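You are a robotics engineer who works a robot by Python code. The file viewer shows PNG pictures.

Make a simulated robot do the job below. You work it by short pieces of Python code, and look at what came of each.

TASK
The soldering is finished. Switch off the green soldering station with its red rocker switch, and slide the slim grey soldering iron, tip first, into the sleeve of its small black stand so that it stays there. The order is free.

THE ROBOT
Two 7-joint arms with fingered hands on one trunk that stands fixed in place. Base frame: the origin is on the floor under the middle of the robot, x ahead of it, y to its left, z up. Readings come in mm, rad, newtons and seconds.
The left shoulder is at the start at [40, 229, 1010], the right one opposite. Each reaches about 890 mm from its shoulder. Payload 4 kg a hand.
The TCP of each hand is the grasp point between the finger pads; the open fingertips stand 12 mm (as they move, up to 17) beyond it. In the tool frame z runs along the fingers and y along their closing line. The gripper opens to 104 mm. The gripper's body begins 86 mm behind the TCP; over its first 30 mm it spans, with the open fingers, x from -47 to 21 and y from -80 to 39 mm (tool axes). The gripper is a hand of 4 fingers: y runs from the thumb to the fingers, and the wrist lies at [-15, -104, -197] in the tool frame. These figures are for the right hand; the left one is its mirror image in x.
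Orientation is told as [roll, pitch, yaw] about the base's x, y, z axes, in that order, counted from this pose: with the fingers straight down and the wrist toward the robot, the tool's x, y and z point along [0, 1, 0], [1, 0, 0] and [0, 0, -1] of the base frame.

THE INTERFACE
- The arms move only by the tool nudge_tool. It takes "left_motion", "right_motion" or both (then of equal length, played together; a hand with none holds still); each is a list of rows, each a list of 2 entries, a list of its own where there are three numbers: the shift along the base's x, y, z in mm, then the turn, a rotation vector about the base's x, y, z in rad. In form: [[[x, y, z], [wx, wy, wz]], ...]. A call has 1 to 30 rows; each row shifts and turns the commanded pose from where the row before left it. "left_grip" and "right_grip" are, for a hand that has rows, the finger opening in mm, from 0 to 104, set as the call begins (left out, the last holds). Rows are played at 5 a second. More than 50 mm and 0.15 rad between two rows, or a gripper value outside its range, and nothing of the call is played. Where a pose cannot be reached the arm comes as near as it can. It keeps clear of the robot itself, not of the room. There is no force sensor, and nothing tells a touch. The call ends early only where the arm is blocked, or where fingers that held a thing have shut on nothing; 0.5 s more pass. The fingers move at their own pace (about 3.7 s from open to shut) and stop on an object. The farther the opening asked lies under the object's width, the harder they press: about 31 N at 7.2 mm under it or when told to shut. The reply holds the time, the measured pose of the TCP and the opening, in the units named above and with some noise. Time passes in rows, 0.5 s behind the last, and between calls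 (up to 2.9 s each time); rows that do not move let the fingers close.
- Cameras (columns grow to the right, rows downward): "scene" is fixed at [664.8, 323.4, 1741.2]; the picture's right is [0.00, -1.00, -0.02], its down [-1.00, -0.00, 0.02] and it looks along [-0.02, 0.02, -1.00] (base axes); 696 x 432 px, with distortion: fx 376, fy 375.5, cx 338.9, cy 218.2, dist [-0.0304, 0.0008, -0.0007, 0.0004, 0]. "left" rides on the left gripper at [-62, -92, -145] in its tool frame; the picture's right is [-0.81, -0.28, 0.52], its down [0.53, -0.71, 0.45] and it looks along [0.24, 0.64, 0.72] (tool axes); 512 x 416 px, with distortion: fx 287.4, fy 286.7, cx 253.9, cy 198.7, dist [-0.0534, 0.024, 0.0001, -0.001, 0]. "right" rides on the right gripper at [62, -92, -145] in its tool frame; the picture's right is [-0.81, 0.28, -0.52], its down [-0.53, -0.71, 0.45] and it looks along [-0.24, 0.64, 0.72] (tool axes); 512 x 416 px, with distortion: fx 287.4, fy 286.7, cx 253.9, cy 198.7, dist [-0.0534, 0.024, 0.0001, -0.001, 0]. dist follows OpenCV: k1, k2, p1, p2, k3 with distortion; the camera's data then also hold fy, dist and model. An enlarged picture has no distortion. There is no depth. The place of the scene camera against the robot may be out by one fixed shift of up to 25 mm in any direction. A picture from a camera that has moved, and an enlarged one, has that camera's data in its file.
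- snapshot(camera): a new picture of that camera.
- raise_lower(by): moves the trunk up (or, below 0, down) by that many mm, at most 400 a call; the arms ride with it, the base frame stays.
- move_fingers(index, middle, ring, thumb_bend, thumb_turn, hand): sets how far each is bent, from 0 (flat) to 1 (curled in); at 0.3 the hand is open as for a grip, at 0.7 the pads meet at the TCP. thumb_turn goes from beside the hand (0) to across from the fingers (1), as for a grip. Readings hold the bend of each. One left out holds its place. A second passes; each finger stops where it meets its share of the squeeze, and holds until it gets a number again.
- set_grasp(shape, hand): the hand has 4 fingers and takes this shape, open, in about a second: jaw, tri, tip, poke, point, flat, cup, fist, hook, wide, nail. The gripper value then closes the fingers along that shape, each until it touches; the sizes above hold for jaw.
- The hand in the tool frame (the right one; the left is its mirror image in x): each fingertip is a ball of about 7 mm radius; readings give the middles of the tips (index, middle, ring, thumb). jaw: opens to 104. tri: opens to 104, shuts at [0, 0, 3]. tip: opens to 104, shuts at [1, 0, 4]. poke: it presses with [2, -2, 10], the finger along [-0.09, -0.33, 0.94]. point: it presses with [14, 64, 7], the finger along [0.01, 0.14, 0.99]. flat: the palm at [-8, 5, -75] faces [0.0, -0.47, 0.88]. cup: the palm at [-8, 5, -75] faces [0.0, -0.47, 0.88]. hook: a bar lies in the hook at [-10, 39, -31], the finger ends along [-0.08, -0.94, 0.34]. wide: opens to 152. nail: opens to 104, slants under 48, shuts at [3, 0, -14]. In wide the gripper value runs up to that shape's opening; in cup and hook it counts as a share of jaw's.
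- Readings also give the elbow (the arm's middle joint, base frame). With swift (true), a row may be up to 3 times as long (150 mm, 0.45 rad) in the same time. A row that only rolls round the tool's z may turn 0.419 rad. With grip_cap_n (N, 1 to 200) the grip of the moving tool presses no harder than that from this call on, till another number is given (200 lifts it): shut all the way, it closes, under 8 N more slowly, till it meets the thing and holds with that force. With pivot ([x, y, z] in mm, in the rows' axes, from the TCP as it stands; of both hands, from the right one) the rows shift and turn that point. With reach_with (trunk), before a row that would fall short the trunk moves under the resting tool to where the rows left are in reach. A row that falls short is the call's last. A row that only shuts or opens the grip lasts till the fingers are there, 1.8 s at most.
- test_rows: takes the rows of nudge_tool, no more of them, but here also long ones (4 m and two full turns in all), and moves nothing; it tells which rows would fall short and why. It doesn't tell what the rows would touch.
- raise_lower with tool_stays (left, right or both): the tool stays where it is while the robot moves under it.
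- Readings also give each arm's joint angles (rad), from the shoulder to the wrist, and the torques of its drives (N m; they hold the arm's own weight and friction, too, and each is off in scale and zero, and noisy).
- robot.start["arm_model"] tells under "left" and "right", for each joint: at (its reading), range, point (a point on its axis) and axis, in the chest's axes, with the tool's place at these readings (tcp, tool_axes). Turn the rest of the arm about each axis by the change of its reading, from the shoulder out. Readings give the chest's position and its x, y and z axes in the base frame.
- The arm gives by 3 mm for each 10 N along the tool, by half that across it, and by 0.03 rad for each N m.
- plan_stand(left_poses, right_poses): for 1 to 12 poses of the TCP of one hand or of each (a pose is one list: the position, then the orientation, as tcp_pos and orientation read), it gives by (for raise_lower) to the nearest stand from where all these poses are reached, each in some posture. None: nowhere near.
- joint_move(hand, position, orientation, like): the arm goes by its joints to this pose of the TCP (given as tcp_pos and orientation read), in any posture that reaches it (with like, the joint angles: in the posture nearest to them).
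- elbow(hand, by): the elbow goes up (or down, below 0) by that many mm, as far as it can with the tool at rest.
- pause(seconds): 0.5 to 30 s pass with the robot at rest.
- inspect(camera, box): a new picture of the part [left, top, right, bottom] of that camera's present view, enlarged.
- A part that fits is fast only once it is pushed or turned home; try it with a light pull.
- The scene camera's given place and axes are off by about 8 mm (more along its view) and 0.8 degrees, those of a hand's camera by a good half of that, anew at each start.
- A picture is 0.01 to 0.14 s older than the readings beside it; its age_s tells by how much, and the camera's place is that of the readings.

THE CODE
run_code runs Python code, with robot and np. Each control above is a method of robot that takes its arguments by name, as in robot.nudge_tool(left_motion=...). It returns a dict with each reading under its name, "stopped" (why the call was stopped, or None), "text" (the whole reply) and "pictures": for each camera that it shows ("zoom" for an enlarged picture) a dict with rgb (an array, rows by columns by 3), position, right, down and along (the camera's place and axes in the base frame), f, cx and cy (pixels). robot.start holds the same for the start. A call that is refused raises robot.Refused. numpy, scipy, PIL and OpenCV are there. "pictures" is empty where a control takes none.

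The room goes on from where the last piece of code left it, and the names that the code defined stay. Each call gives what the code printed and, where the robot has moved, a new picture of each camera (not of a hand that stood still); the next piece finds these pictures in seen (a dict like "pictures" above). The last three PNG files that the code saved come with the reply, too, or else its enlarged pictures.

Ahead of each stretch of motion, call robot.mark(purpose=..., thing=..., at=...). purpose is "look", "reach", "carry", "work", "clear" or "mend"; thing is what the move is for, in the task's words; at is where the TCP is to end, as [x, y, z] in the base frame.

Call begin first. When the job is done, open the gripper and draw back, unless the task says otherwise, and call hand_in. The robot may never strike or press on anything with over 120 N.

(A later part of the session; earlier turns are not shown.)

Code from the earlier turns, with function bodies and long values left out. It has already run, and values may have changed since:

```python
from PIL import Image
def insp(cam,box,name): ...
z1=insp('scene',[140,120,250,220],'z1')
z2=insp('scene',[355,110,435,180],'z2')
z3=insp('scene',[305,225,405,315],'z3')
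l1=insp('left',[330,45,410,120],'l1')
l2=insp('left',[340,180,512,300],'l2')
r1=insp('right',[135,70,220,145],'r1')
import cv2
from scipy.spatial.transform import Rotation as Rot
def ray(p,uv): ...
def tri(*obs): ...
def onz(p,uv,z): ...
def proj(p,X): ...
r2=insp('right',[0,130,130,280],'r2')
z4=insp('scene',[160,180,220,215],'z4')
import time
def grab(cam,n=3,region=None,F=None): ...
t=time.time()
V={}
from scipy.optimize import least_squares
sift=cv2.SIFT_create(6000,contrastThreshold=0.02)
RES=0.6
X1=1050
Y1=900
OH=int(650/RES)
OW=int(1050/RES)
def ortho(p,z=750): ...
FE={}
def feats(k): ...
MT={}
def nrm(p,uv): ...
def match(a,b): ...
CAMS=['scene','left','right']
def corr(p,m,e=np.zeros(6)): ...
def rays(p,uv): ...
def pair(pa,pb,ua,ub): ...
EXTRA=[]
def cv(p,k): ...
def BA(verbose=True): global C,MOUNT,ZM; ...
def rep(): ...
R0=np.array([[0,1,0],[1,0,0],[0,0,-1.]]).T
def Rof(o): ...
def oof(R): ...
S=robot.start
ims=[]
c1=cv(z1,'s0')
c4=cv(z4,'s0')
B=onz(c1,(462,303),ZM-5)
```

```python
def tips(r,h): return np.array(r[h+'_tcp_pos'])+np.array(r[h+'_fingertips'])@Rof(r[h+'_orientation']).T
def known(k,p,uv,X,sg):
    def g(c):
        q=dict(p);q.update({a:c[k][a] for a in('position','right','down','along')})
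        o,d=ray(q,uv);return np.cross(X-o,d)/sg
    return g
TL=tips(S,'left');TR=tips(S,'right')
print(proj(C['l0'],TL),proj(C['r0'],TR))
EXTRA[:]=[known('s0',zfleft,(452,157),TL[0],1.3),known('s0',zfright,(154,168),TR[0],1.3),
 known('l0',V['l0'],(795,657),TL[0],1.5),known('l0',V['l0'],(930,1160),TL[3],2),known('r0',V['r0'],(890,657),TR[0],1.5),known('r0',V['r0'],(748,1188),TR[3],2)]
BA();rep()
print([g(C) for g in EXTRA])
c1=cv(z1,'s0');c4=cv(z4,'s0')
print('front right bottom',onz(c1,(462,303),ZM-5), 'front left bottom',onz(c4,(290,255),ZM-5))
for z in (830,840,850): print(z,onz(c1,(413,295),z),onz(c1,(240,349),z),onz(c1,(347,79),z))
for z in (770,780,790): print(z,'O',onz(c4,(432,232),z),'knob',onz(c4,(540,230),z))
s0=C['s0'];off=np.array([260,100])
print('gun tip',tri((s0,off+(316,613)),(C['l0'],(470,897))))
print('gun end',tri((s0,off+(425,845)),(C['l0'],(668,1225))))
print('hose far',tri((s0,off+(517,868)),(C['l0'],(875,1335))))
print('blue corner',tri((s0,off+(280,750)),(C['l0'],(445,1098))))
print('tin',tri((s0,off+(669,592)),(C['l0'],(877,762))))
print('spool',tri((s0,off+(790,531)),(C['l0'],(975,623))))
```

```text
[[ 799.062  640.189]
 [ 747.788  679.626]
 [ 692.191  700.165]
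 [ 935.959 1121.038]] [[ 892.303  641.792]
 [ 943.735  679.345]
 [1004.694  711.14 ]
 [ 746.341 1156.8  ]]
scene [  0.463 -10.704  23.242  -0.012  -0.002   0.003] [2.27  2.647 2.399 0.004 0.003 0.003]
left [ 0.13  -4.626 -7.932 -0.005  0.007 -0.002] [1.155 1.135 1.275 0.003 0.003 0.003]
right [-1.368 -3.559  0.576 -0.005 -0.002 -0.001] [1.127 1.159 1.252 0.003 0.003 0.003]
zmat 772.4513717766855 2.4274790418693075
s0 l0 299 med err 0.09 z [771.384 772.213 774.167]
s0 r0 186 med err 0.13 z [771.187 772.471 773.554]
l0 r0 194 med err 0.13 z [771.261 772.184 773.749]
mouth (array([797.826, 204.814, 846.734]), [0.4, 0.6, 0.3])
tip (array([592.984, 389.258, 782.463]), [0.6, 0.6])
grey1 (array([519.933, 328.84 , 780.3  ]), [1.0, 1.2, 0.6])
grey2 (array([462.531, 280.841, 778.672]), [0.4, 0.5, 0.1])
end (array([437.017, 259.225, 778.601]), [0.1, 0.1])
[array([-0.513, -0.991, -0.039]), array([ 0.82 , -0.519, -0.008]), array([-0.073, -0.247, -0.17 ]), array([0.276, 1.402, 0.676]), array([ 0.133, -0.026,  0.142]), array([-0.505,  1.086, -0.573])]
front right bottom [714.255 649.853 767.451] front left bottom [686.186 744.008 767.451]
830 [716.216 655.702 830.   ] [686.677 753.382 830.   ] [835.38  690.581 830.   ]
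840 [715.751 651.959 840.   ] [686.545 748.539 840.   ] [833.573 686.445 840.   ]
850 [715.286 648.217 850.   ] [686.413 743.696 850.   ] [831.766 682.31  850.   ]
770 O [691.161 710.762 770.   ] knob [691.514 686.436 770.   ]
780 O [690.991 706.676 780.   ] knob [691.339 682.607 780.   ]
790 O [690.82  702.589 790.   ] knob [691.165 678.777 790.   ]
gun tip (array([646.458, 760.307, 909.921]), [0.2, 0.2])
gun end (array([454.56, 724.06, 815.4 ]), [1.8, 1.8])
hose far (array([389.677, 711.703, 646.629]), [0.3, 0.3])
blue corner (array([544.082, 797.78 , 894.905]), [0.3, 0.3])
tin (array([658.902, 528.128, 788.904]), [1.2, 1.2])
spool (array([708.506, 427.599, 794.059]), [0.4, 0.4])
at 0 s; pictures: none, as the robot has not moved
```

```python
from scipy.interpolate import CubicSpline,PchipInterpolator
from scipy.spatial.transform import Slerp
ST=dict(S)
def pose(h='left',r=None):
    r=r or ST;return np.array(r[h+'_tcp_pos'],float),Rof(r[h+'_orientation'])
def upd(r):
    ST.update({k:v for k,v in r.items() if k!='pictures'})
    print('stopped',r['stopped'],'t',r['clock'],{k:r[k] for k in r if k.startswith('left')},r['chest position']);return r
def unit(v): v=np.array(v,float);return v/np.linalg.norm(v)
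def dirn(h,p): h,p=np.radians([h,p]);return np.array([np.cos(h)*np.cos(p),np.sin(h)*np.cos(p),-np.sin(p)])
def mkrows(wps,step=30,ang=0.1,start=None,ease=True):
    W=[start or pose()]+list(wps)
    P=np.array([w[0] for w in W]);Rs=Rot.from_matrix([w[1] for w in W])
    seg=[max(np.linalg.norm(P[i+1]-P[i])/step,(Rs[i+1]*Rs[i].inv()).magnitude()/ang,1e-3) for i in range(len(W)-1)]
    s=np.r_[0,np.cumsum(seg)]
    n=max(1,int(np.ceil(s[-1]))+(1 if ease else 0))
    w=np.ones(n)
    if ease and n>2: w[0]=w[-1]=0.5
    u=np.clip(np.r_[0,np.cumsum(w)]/w.sum()*s[-1],0,s[-1])
    Pp=PchipInterpolator(s,P)(u);Rr=Slerp(s,Rs)(u)
    return [[(Pp[i+1]-Pp[i]).tolist(),(Rr[i+1]*Rr[i].inv()).as_rotvec().tolist()] for i in range(n)]
def go(wps,step=30,ang=0.1,**kw):
    return upd(robot.nudge_tool(left_motion=mkrows(wps,step,ang),**kw))
def test(wps):
    W=[pose()]+list(wps)
    rows=[[(W[i+1][0]-W[i][0]).tolist(),Rot.from_matrix(W[i+1][1]@W[i][1].T).as_rotvec().tolist()] for i in range(len(W)-1)]
    print(robot.test_rows(left_motion=rows)['text'])
def frame(a,b):
    a=unit(a);b=unit(b-a*(a@b));return np.stack([a,b,np.cross(a,b)],1)
def Rpoke(h,p,sw):
    f=dirn(h,p)
    R=frame(f,dirn(h+90,0))@frame([0.09,-0.33,0.94],np.array([1.,0,0])).T
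    return Rot.from_rotvec(-f*np.radians(sw)).as_matrix()@R
def Riron(a,alpha,roll):
    al=np.radians(alpha);a=unit(a)
    R=frame(a,np.cross(a,[0,0,1.]))@frame([np.cos(al),0,np.sin(al)],np.array([0,1.,0])).T
    return Rot.from_rotvec(-a*np.radians(roll)).as_matrix()@R
WR=np.array([15,-104,-197.]);CAM=np.array([-62,-92,-145.])
sw=np.array([695,704,788.])
for s_ in (10,20,25):
    R=Rpoke(17,62,s_);print(s_,oof(R),'wrist',sw+R@WR,'cam',sw+R@CAM,'ring',sw+R@[47,20,-70],sw+R@[47,-20,-110],sw+R@[47,20,-15])
Rp=Rpoke(17,62,20)
Rg=Riron(dirn(40,0),35,0);pg=np.array([490,303,780.]);print('pick wrist',pg+Rg@WR,pg+Rg@CAM)
for al,roll in((35,60),(35,80),(25,80)):
    Ri=Riron(dirn(0,38),al,roll);pi=np.array([802,205,842])-55*dirn(0,38)
    print(al,roll,'wrist',pi+Ri@WR,'cam',pi+Ri@CAM)
    test([(sw+[-60,-20,40],Rp),(sw,Rp),(np.array([560,600,860.]),Rp),(pg+[0,0,80],Rg),(pg,Rg),(pg+[0,0,100],Rg),(pi-100*dirn(0,38),Ri),(pi,Ri)])
```

```text
10 [-0.235 -0.811  0.581] wrist [487.919 640.436 842.103] cam [562.346 585.224 828.35 ] ring [637.851 740.682 841.828] [586.13  717.879 839.61 ] [677.309 751.245 804.997]
20 [-0.343 -0.779  0.812] wrist [498.502 613.558 843.305] cam [580.85  569.603 835.331] ring [631.347 735.417 837.702] [583.794 704.807 836.391] [669.816 749.106 800.855]
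25 [-0.391 -0.757  0.923] wrist [505.292 600.867 844.785] cam [590.871 563.124 839.419] ring [628.461 732.308 835.751] [583.418 698.091 835.155] [666.259 747.491 798.795]
pick wrist [346.004 317.935 949.977] [328.247 287.371 863.215]
35 60 wrist [676.174 404.204 933.861] cam [629.664 323.067 928.336]
every row is in reach
left fingertips at the last pose, as now bent (base frame): [[784.0, 172.0, 915.0], [798.0, 179.0, 911.0], [812.0, 190.0, 909.0], [726.0, 234.0, 835.0]]
35 80 wrist [634.417 390.454 880.414] cam [606.217 302.927 898.324]
every row is in reach
left fingertips at the last pose, as now bent (base frame): [[789.0, 190.0, 922.0], [802.0, 198.0, 915.0], [813.0, 211.0, 911.0], [722.0, 214.0, 829.0]]
25 80 wrist [660.475 405.133 863.34 ] cam [621.559 324.59  891.185]
every row is in reach
left fingertips at the last pose, as now bent (base frame): [[788.0, 190.0, 923.0], [802.0, 196.0, 915.0], [815.0, 207.0, 909.0], [722.0, 214.0, 830.0]]
at 0 s; pictures: scene
```

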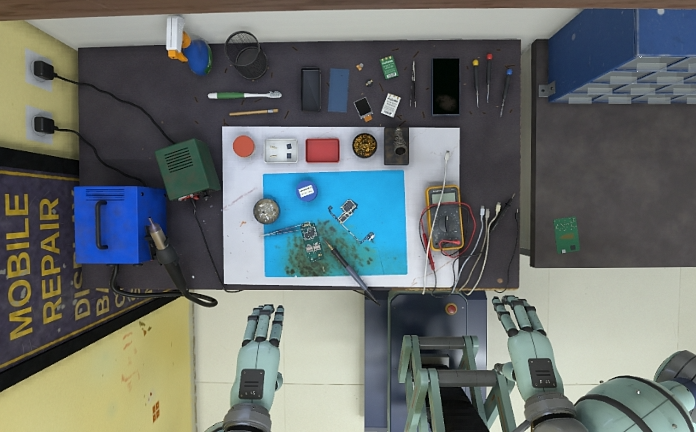

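```python
robot.mark(purpose='reach',thing='red rocker switch of the green soldering station',at=[685,701,788])
upd(robot.set_grasp(shape='poke',hand='left'))
p0,Ra=pose()
Rmid=Slerp([0,1],Rot.from_matrix([Ra,Rp]))(0.75).as_matrix()
r=go([(np.array([560,600,925.]),Rmid)],step=35,ang=0.12)
RD={'l1':r}
V['l1']=grab('left');Image.fromarray(V['l1']['rgb']).save('l1m.png')
```

```text
stopped None t 1.6 {'left_tcp_pos': [434.8, 448.9, 1080.3], 'left_orientation': [0.004, 0.004, -0.001], 'left_gripper_width': 0.1, 'left_shape': 'poke', 'left_bend': [0.66, 0.92, 0.92, 1.0, 0.95], 'left_fingertips': [[-2.3, 6.8, 4.5], [9.2, -3.7, -45.1], [25.1, -6.8, -50.6], [-10.0, 0.4, -39.2]], 'left_joint angles': [1.36, 1.206, -0.335, 1.824, 1.381, -2.019, 0.393], 'left_joint torques': [11.36, 3.16, 5.06, -0.69, -0.36, 0.49, 0.0], 'left_elbow': [177.0, 546.7, 1009.6]} [13.6, -1.0, 1009.2]
stopped None t 3.9 {'left_tcp_pos': [557.7, 601.3, 926.1], 'left_orientation': [-0.169, -0.608, 0.539], 'left_gripper_width': 0.1, 'left_shape': 'poke', 'left_bend': [0.71, 0.93, 0.95, 1.0, 1.0], 'left_fingertips': [[-3.1, 0.7, 2.6], [9.6, -4.6, -46.7], [25.0, -6.7, -54.4], [-6.0, -3.3, -40.5]], 'left_joint angles': [0.785, 1.705, -0.808, 1.864, 0.531, -0.632, 1.381], 'left_joint torques': [8.09, 12.01, 9.25, -1.48, -0.75, 0.28, 0.03], 'left_elbow': [37.2, 571.9, 1041.2], "left joints allow a turn about the tool's z of": [0.349, -2.443]} [14.1, 0.6, 1007.2]
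at 4 s; pictures: scene, left, l1m.png
```

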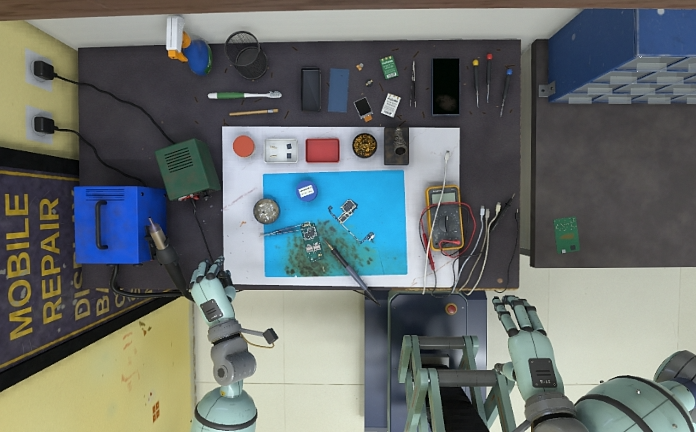

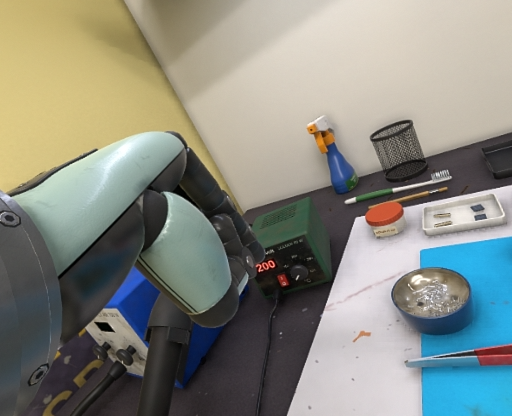

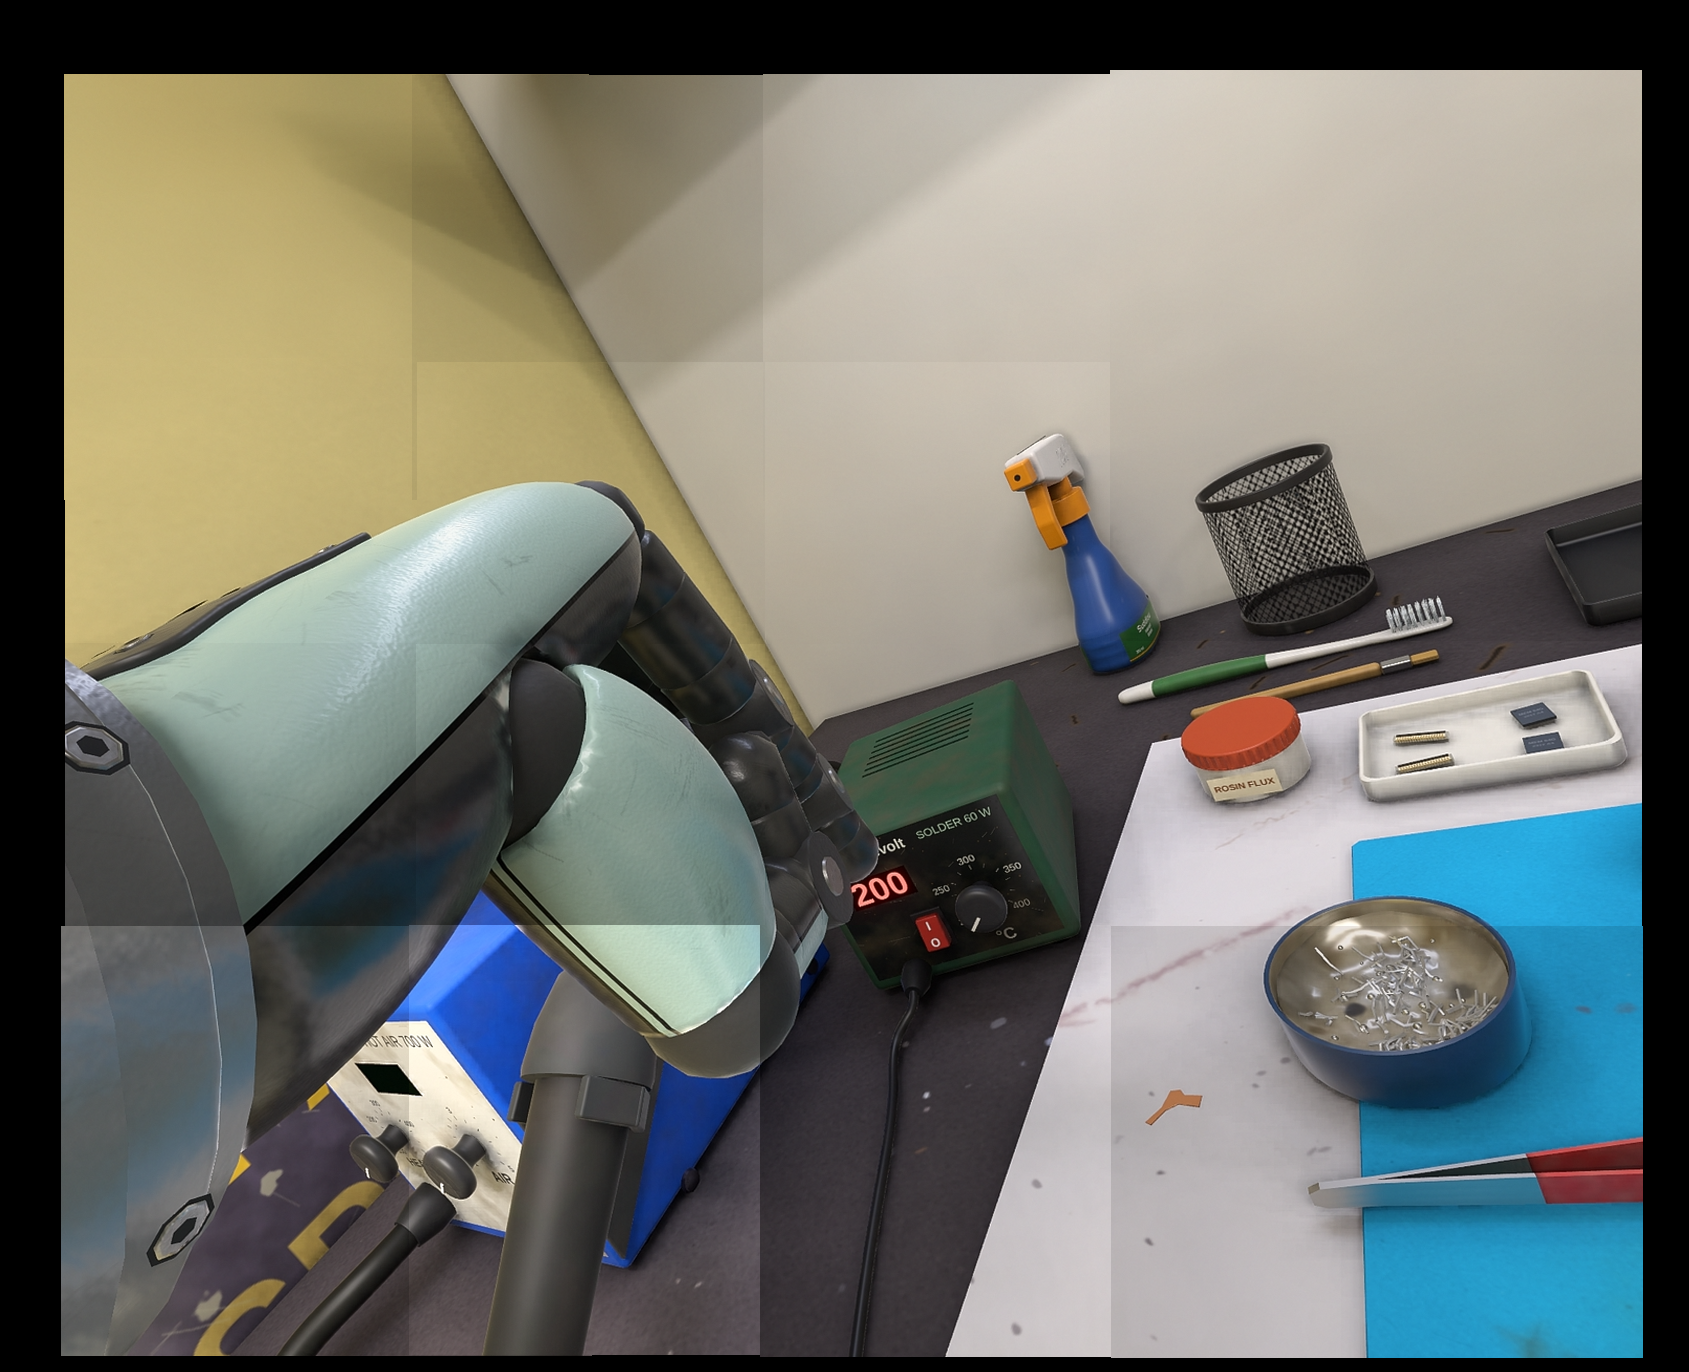

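```python
for a in('s0','l0','r0'): match(a,'l1')
BA();rep()
print([g(C) for g in EXTRA])
l4=insp('left',[250,245,335,310],'l4')
ims=[ortho(C[k],ZM-2)[0][150:900,250:800] for k in('s0','l0','l1')]
Image.fromarray(np.hstack(ims)).save('a.png')
```

```text
s0 l1 25
l0 l1 24
r0 l1 few
scene [  0.869 -10.942  22.683  -0.013  -0.003   0.004] [2.14  2.572 1.842 0.004 0.003 0.003]
left [ 0.054 -4.331 -8.885 -0.004  0.006 -0.001] [0.982 1.117 0.999 0.003 0.002 0.002]
right [-1.393 -3.444 -0.169 -0.004 -0.002  0.   ] [1.086 1.133 1.16  0.003 0.003 0.003]
zmat 773.7601576777538 1.9524923529863574
s0 l0 299 med err 0.09 z [772.754 773.482 775.482]
s0 r0 186 med err 0.12 z [772.476 773.817 774.863]
l0 r0 194 med err 0.12 z [772.551 773.567 775.121]
s0 l1 25 med err 0.13 z 
l0 l1 24 med err 0.22 z [773.828 779.866 780.475]
mouth (array([797.425, 205.041, 848.102]), [0.4, 0.5, 0.2])
tip (array([592.84 , 389.444, 783.745]), [0.6, 0.6])
grey1 (array([519.806, 329.094, 781.488]), [1.0, 1.2, 0.6])
grey2 (array([462.42 , 281.146, 779.792]), [0.4, 0.5, 0.2])
end (array([436.947, 259.554, 779.602]), [0.1, 0.1])
[array([-0.36 , -0.823, -0.052]), array([ 0.748, -0.307, -0.073]), array([ 0.113, -0.503, -0.086]), array([0.469, 1.475, 0.751]), array([ 0.118, -0.127,  0.167]), array([-0.492,  1.231, -0.635])]
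l4 (416, 512, 3) {'position': array([437.2, 485.2, 999.5]), 'right': array([ 0.444, -0.765, -0.466]), 'down': array([-0.469,  0.244, -0.849]), 'along': array([ 0.763,  0.596, -0.251]), 'f': 1710.2, 'cx': 23.1, 'cy': -266.2, 'age_s': 0.052}
at 4 s; pictures: l4.png, a.png
```

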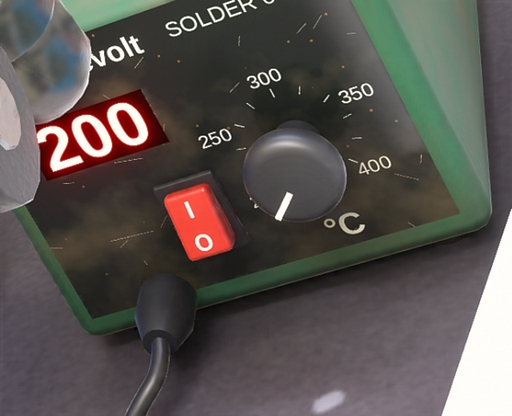

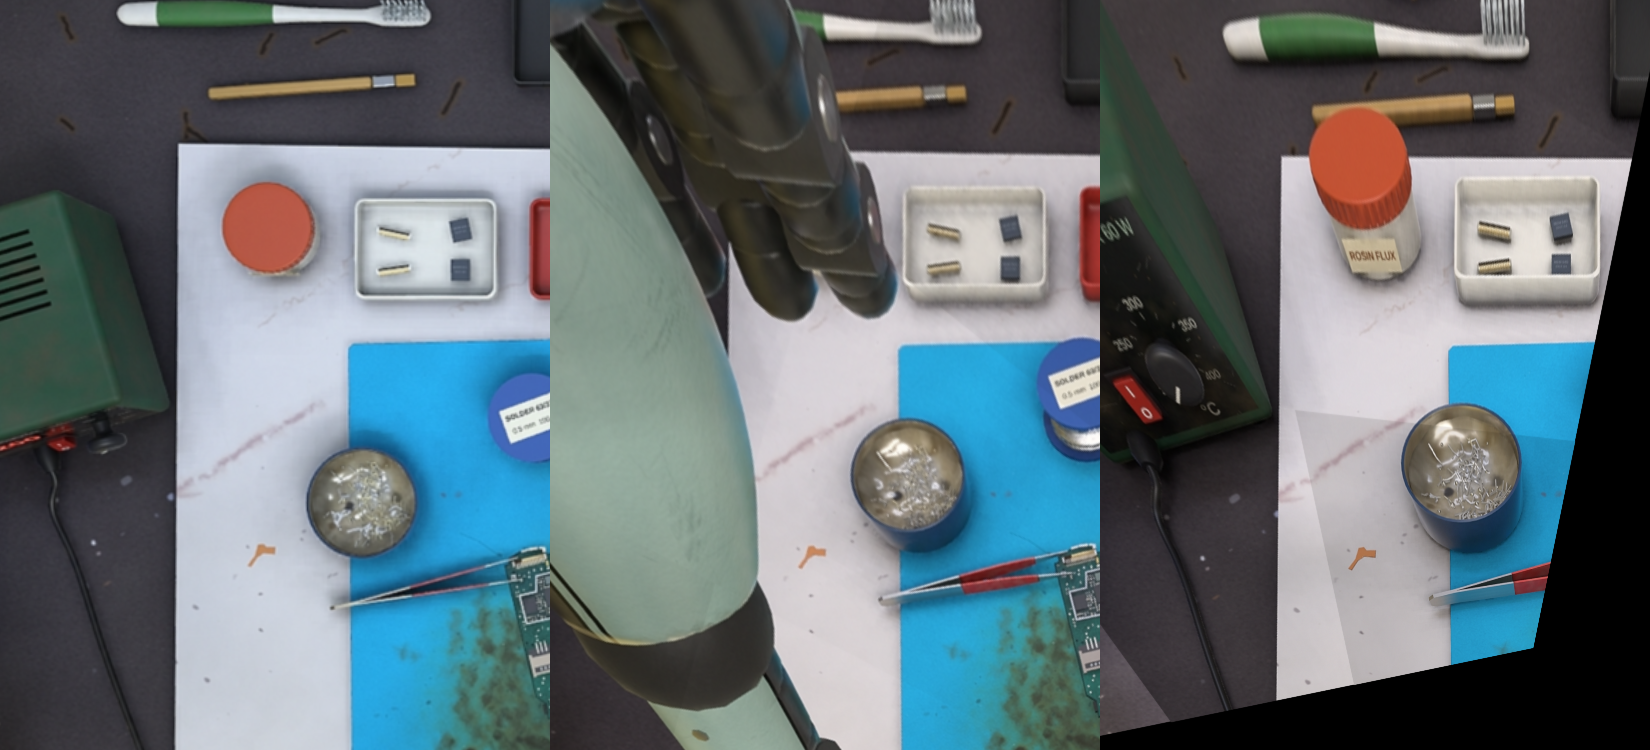

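```python
def sw_rep():
    global O,I
    c4=cv(z4,'s0');k4=cv(l4,'l1')
    O,e=tri((c4,(432,232)),(k4,(204,243)));print('O',O,e)
    I,e=tri((c4,(415,223)),(k4,(189,209)));print('I',I,e)
    print('rocker BL',tri((c4,(416,240)),(k4,(190,261))),'BR',tri((c4,(459,226)),(k4,(230,249))))
    print('knob mark',tri((c4,(536,241)),(k4,(285,206))))
    print('plug end',tri((c4,(400,295)),(k4,(160,341))))
    print('spot on table',tri((c4,(595,318)),(k4,(328,402))))
    print('2 of 200',tri((c4,(300,218)),(k4,(93,136))))
    print('350',tri((c4,(586,137)),(k4,(355,96))))
sw_rep()
print(Rp, Rp@[-3,0.7,2.6])
```

```text
O [690.786 703.308 789.414] [0.0, 0.0]
I [692.571 703.659 797.77 ] [0.1, 0.1]
rocker BL (array([689.122, 708.236, 786.027]), [0.1, 0.1]) BR (array([692.142, 698.655, 786.041]), [0.1, 0.1])
knob mark (array([688.618, 676.441, 799.389]), [0.1, 0.1])
plug end (array([677.008, 717.084, 774.3  ]), [0.1, 0.1])
spot on table (array([671.735, 678.329, 760.741]), [0.0, 0.0])
2 of 200 (array([693.394, 718.917, 819.917]), [0.1, 0.1])
350 (array([710.501, 661.696, 809.445]), [0.2, 0.2])
[[-0.521  0.489  0.699]
 [ 0.819  0.516  0.249]
 [-0.239  0.703 -0.67 ]] [ 3.724 -1.45  -0.532]
at 4 s; pictures: none, as the robot has not moved
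```

```python
din=dirn(16.7,0)
ball=np.array([O[0],O[1],789.0])-7.3*din
tipT=np.array(ST['left_fingertips'][0])
pc=ball-Rp@tipT;print(pc)
r=go([(pc-45*din+[0,-6,22],Rp),(pc-12*din,Rp)],step=22,ang=0.08)
RD['l2']=r
print('tip',tips(r,'left')[0],'want',ball-12*din)
V['l2']=grab('left');
l5=insp('left',[215,200,325,290],'l5');z5=insp('scene',[165,182,225,222],'z5')
```

```text
[680.018 702.742 789.508]
stopped None t 7.3 {'left_tcp_pos': [669.2, 699.0, 788.6], 'left_orientation': [-0.344, -0.78, 0.817], 'left_gripper_width': 0.1, 'left_shape': 'poke', 'left_bend': [0.71, 0.93, 0.95, 1.0, 1.0], 'left_fingertips': [[-3.1, 0.7, 2.6], [9.6, -4.6, -46.7], [25.0, -6.7, -54.4], [-6.0, -3.3, -40.5]], 'left_joint angles': [0.714, 1.169, -0.792, 1.141, -0.37, -0.408, 1.984], 'left_joint torques': [13.64, 12.77, 8.25, 1.25, -0.55, -0.16, 0.07], 'left_elbow': [155.8, 536.0, 905.8], "left joints allow a turn about the tool's z of": [1.222, -1.92]} [14.4, 0.6, 1007.1]
tip [672.983 697.484 788.095] want [672.3   697.762 789.   ]
l5 (416, 512, 3) {'position': array([556.6, 564.3, 835.5]), 'right': array([ 0.651, -0.676, -0.345]), 'down': array([-0.307,  0.181, -0.934]), 'along': array([ 0.694,  0.714, -0.09 ]), 'f': 1314.0, 'cx': 181.3, 'cy': -6.0, 'age_s': 0.053}
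z5 (434, 696, 3) {'position': array([ 664.8,  323.4, 1741.2]), 'right': array([ 0.   , -1.   , -0.024]), 'down': array([-1.   , -0.001,  0.024]), 'along': array([-0.024,  0.024, -0.999]), 'f': 4052.8, 'cx': 1907.8, 'cy': 392.5, 'age_s': 0.046}
at 7 s; pictures: scene, left, l5.png, z5.png
```

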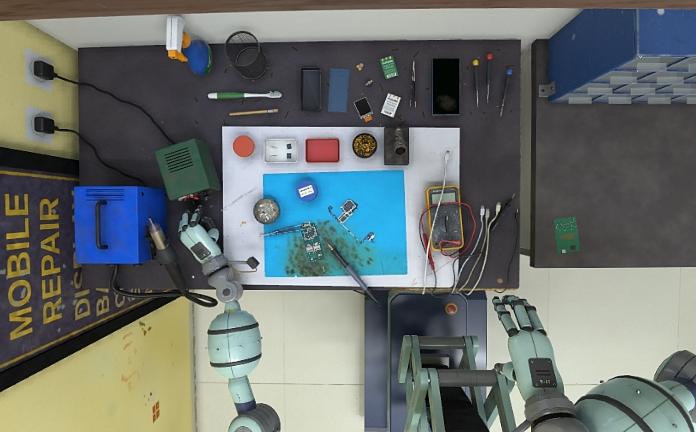

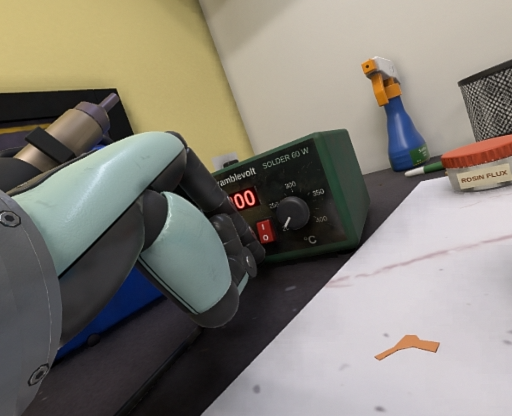

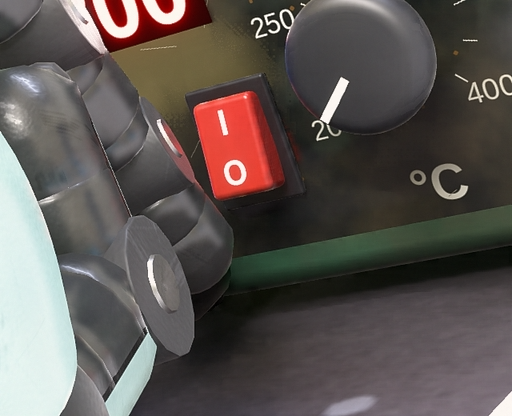

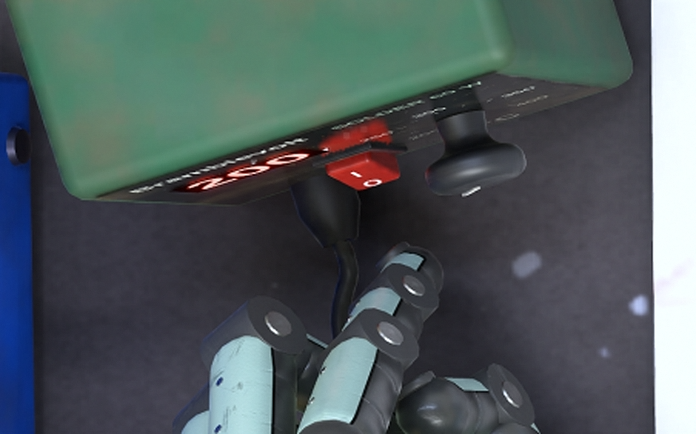

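```python
def conv(p,k,uv): return (np.array(uv,float)-[p['cx'],p['cy']])/p['f']*V[k]['f']+[V[k]['cx'],V[k]['cy']]
def track(obs,sg=1.0):
    def g(c):
        X,_=tri(*[(c[k],uv) for k,uv in obs])
        return np.concatenate([(proj(c[k],X)[0]-uv)/sg for k,uv in obs])
    return g
EXTRA+= [track([('s0',conv(z4,'s0',(432,232))),('l1',conv(l4,'l1',(204,243))),('l2',conv(l5,'l2',(235,173)))]),
 track([('s0',conv(z4,'s0',(536,241))),('l1',conv(l4,'l1',(285,206))),('l2',conv(l5,'l2',(335,101)))]),
 track([('s0',conv(z4,'s0',(595,318))),('l1',conv(l4,'l1',(328,402))),('l2',conv(l5,'l2',(350,408)))])]
for a in('s0','l0','l1'): match(a,'l2')
BA();rep();sw_rep()
k5=cv(l5,'l2');c5=cv(z5,'s0')
T=tips(RD['l2'],'left')[0]
print('tip proj',proj(k5,T),proj(c5,T),'O proj',proj(k5,O))
print('tip seen',tri((k5,(183,240)),(c5,(414,276))),T)
ims=[]
for p in(k5,c5):
    im=p['rgb'].copy()
    for d,col in((0,(0,255,0)),(12,(255,255,0))):
        X=T+d*din;u=proj(p,X)[0];cv2.circle(im,(int(u[0]),int(u[1])),int(7*p['f']/((X-p['position'])@p['along'])),col,1)
    ims.append(im[:416])
Image.fromarray(np.hstack(ims)).save('a.png')
```

```text
s0 l2 16
l0 l2 few
l1 l2 19
scene [  1.916 -10.112  20.137  -0.011  -0.004   0.004] [2.091 2.54  1.413 0.004 0.003 0.003]
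left [-0.487 -3.962 -9.779 -0.002  0.004 -0.001] [0.902 1.106 0.885 0.002 0.002 0.002]
right [-1.395 -3.028 -0.771 -0.003 -0.001  0.002] [1.074 1.104 1.105 0.003 0.002 0.003]
zmat 773.7902091041764 1.5152085849893053
s0 l0 299 med err 0.09 z [772.746 773.426 775.613]
s0 r0 186 med err 0.12 z [772.555 773.957 774.946]
l0 r0 194 med err 0.13 z [772.554 773.68  775.21 ]
s0 l1 25 med err 0.13 z 
l0 l1 24 med err 0.2 z [774.926 781.222 781.39 ]
s0 l2 16 med err 0.13 z 
l1 l2 19 med err 0.06 z 
mouth (array([798.691, 205.198, 848.645]), [0.4, 0.6, 0.2])
tip (array([593.848, 390.226, 783.83 ]), [0.6, 0.6])
grey1 (array([520.608, 329.756, 781.364]), [1.0, 1.2, 0.6])
grey2 (array([463.064, 281.722, 779.517]), [0.4, 0.5, 0.2])
end (array([437.516, 260.088, 779.277]), [0.0, 0.0])
O [692.172 704.676 790.789] [0.0, 0.0]
I [693.943 705.011 799.168] [0.1, 0.1]
rocker BL (array([690.514, 709.62 , 787.407]), [0.0, 0.0]) BR (array([693.538, 700.017, 787.4  ]), [0.0, 0.0])
knob mark (array([689.974, 677.747, 800.676]), [0.1, 0.1])
plug end (array([678.401, 718.519, 775.64 ]), [0.2, 0.2])
spot on table (array([673.137, 679.724, 761.898]), [0.1, 0.1])
2 of 200 (array([694.722, 720.259, 821.414]), [0.0, 0.0])
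350 (array([711.877, 662.92 , 810.803]), [0.2, 0.2])
tip proj [[193.828 239.977]] [[409.059 264.935]] O proj [[234.417 173.57 ]]
tip seen (array([670.213, 696.085, 789.372]), [0.3, 0.3]) [672.983 697.484 788.095]
at 7 s; pictures: a.png
```

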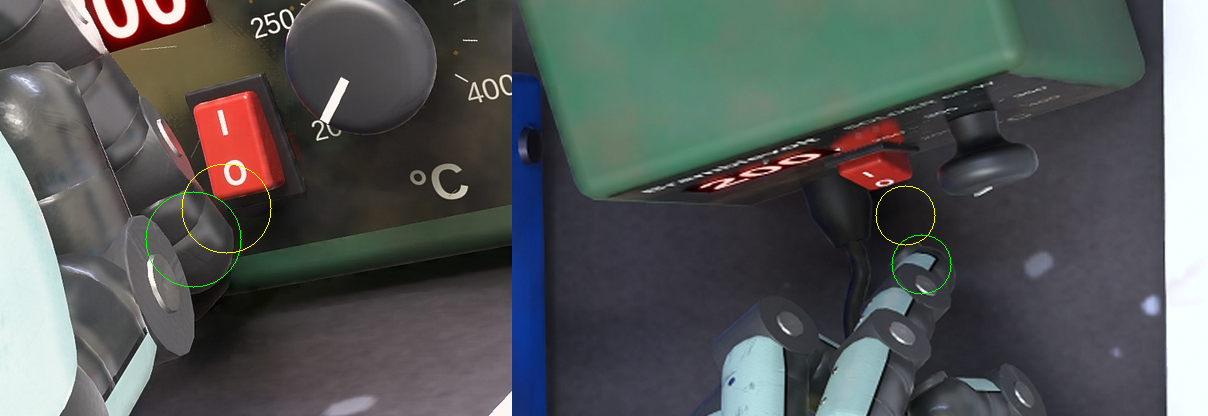

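```python
d=19.3*din+1.8*dirn(106.7,0)+[0,0,0.6]
robot.mark(purpose='work',thing='red rocker switch of the green soldering station',at=(pose()[0]+d).round(1).tolist())
a=1.8*dirn(106.7,0)+[0,0,0.6]
rows=[[(x*din+w*a).tolist(),[0,0,0]] for x,w in((5,.5),(5,.5),(4,0),(3,0),(2.3,0))]
r=upd(robot.nudge_tool(left_motion=rows))
print(tips(r,'left')[0])
l6=insp('left',[205,190,315,280],'l6');z6=insp('scene',[165,182,225,222],'z6')
```

```text
stopped None t 8.8 {'left_tcp_pos': [686.3, 707.5, 788.4], 'left_orientation': [-0.343, -0.78, 0.814], 'left_gripper_width': 0.1, 'left_shape': 'poke', 'left_bend': [0.71, 0.93, 0.95, 1.0, 1.0], 'left_fingertips': [[-2.5, -1.0, 3.2], [9.6, -4.6, -46.7], [25.0, -6.7, -54.4], [-6.0, -3.3, -40.5]], 'left_joint angles': [0.787, 1.107, -0.803, 1.026, -0.368, -0.347, 1.932], 'left_joint torques': [15.38, 11.46, 7.64, 1.11, -0.54, -0.12, 0.02], 'left_elbow': [179.9, 525.8, 901.9], "left joints allow a turn about the tool's z of": [0.873, -1.745]} [14.5, 0.7, 1007.1]
[689.355 705.739 786.152]
l6 (416, 512, 3) {'position': array([573.1, 570.1, 835.7]), 'right': array([ 0.651, -0.676, -0.344]), 'down': array([-0.306,  0.18 , -0.935]), 'along': array([ 0.694,  0.714, -0.089]), 'f': 1316.6, 'cx': 227.3, 'cy': 40.1, 'age_s': 0.033}
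z6 (434, 696, 3) {'position': array([ 664.8,  323.4, 1741.2]), 'right': array([ 0.   , -1.   , -0.024]), 'down': array([-1.   , -0.001,  0.024]), 'along': array([-0.024,  0.024, -0.999]), 'f': 4052.8, 'cx': 1907.8, 'cy': 392.5, 'age_s': 0.025}
at 9 s; pictures: scene, left, l6.png, z6.png
```

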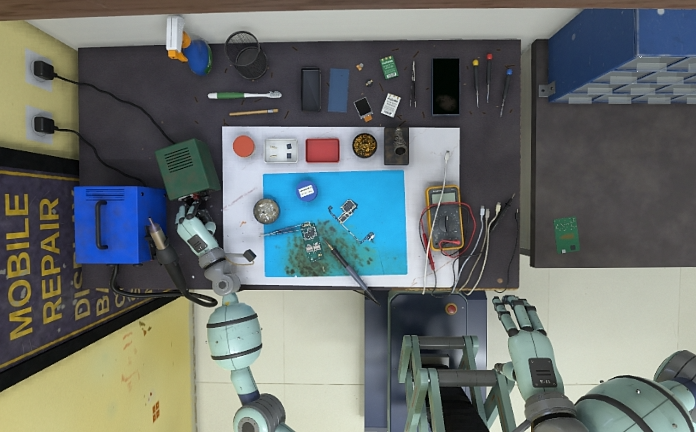

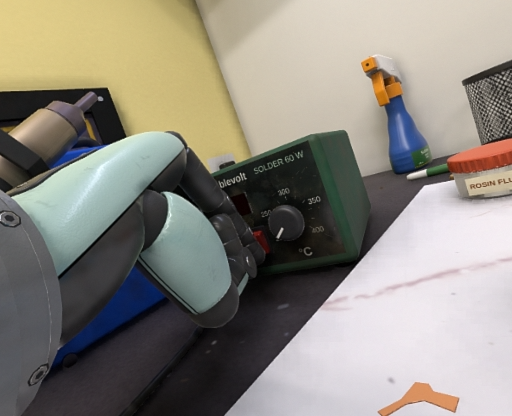

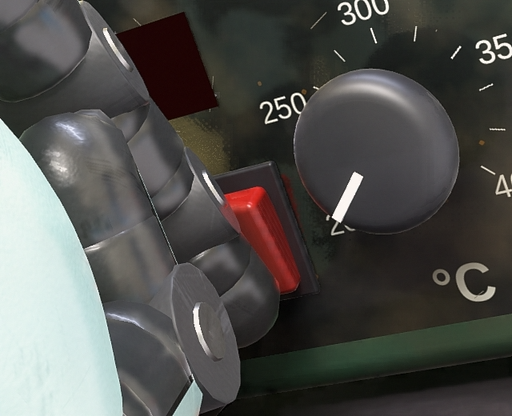

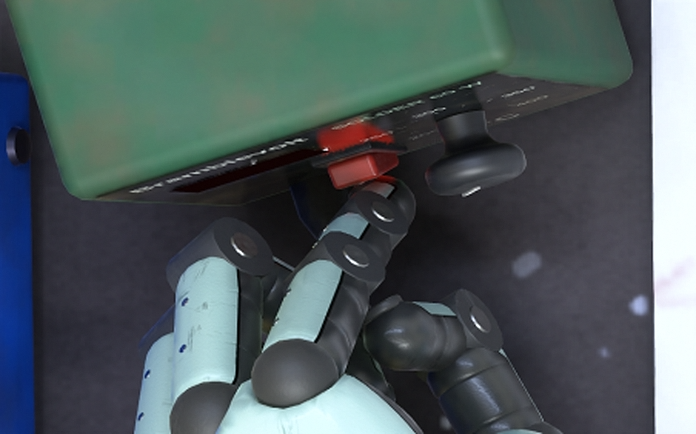

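```python
TIP=np.array([593.85,390.2,783.3]);END=np.array([437.5,260.1,779.3]);ax=unit(TIP-END);print(ax,np.degrees(np.arctan2(ax[1],ax[0])))
ALPHA=27
Rg=Riron(ax,ALPHA,10);pg=TIP-146*ax
p,_=pose()
pclear=np.array([620,655,850.])
robot.mark(purpose='clear',thing='red rocker switch of the green soldering station',at=[590,560,890])
Rm_=Slerp([0,1],Rot.from_matrix([Rp,Rg]))(0.25).as_matrix()
r=go([(p-22*din,Rp),(pclear,Rp),(np.array([590,560,890.]),Rm_)],step=30,ang=0.12)
ppre=pg+[0,0,60]
robot.mark(purpose='reach',thing='slim grey soldering iron',at=(pg+[0,0,6]).round(0).tolist())
upd(robot.set_grasp(shape='tri',hand='left'))
r=go([(np.array([520,380,880.]),Slerp([0,1],Rot.from_matrix([Rp,Rg]))(0.8).as_matrix()),(ppre,Rg)],step=28,ang=0.1,left_grip=32)
RD['l3']=r
V['l3']=grab('left');Image.fromarray(V['l3']['rgb']).save('l3m.png')
z7=insp('scene',[165,182,225,222],'z7');z8=insp('scene',[305,235,425,335],'z8')
```

```text
[0.769 0.64  0.02 ] 39.76409423532807
stopped None t 11.7 {'left_tcp_pos': [589.7, 558.1, 891.8], 'left_orientation': [0.005, -0.763, 0.275], 'left_gripper_width': 0.1, 'left_shape': 'poke', 'left_bend': [0.71, 0.93, 0.95, 1.0, 1.0], 'left_fingertips': [[-3.7, -0.4, 3.6], [9.6, -4.6, -46.7], [25.0, -6.7, -54.4], [-6.0, -3.3, -40.5]], 'left_joint angles': [0.709, 1.609, -0.86, 1.885, 0.014, -0.56, 1.625], 'left_joint torques': [8.81, 11.42, 9.72, -0.88, -0.65, 0.02, 0.03], 'left_elbow': [64.0, 575.1, 1015.9], "left joints allow a turn about the tool's z of": [0.349, -2.618]} [13.8, -0.3, 1008.9]
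stopped None t 12.6 {'left_tcp_pos': [589.8, 558.0, 891.6], 'left_orientation': [0.003, -0.763, 0.275], 'left_gripper_width': 96.7, 'left_shape': 'tri', 'left_bend': [0.32, 0.34, 0.95, 0.32, 0.97], 'left_fingertips': [[-7.9, 54.3, 3.4], [8.9, 52.4, 5.0], [25.0, -6.7, -54.4], [-0.8, -57.2, 2.6]], 'left_joint angles': [0.709, 1.607, -0.86, 1.885, 0.014, -0.562, 1.625], 'left_joint torques': [9.34, 12.1, 9.35, -0.47, -0.69, -0.09, 0.07], 'left_elbow': [64.0, 575.1, 1015.9]} [13.8, -0.3, 1008.9]
stopped None t 15.9 {'left_tcp_pos': [484.1, 297.2, 839.9], 'left_orientation': [0.494, -0.179, -0.875], 'left_gripper_width': 30.9, 'left_shape': 'tri', 'left_bend': [0.58, 0.58, 0.95, 0.58, 1.0], 'left_fingertips': [[-8.9, 23.4, 3.6], [8.5, 23.7, 3.9], [25.0, -6.7, -54.4], [0.9, -24.2, 3.6]], 'left_joint angles': [0.625, 1.447, -0.595, 2.365, 0.997, -0.838, 0.04], 'left_joint torques': [9.0, 8.81, 7.63, 0.33, -0.52, 0.59, 0.08], 'left_elbow': [92.6, 567.1, 975.6], "left joints allow a turn about the tool's z of": [3.665, -1.571]} [13.7, -0.3, 1008.9]
z7 (434, 696, 3) {'position': array([ 664.8,  323.4, 1741.2]), 'right': array([ 0.   , -1.   , -0.024]), 'down': array([-1.   , -0.001,  0.024]), 'along': array([-0.024,  0.024, -0.999]), 'f': 4052.8, 'cx': 1907.8, 'cy': 392.5, 'age_s': 0.041}
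z8 (434, 696, 3) {'position': array([ 664.8,  323.4, 1741.2]), 'right': array([ 0.   , -1.   , -0.024]), 'down': array([-1.   , -0.001,  0.024]), 'along': array([-0.024,  0.024, -0.999]), 'f': 1619.7, 'cx': 234.9, 'cy': -72.5, 'age_s': 0.041}
at 16 s; pictures: scene, left, l3m.png, z7.png, z8.png
```

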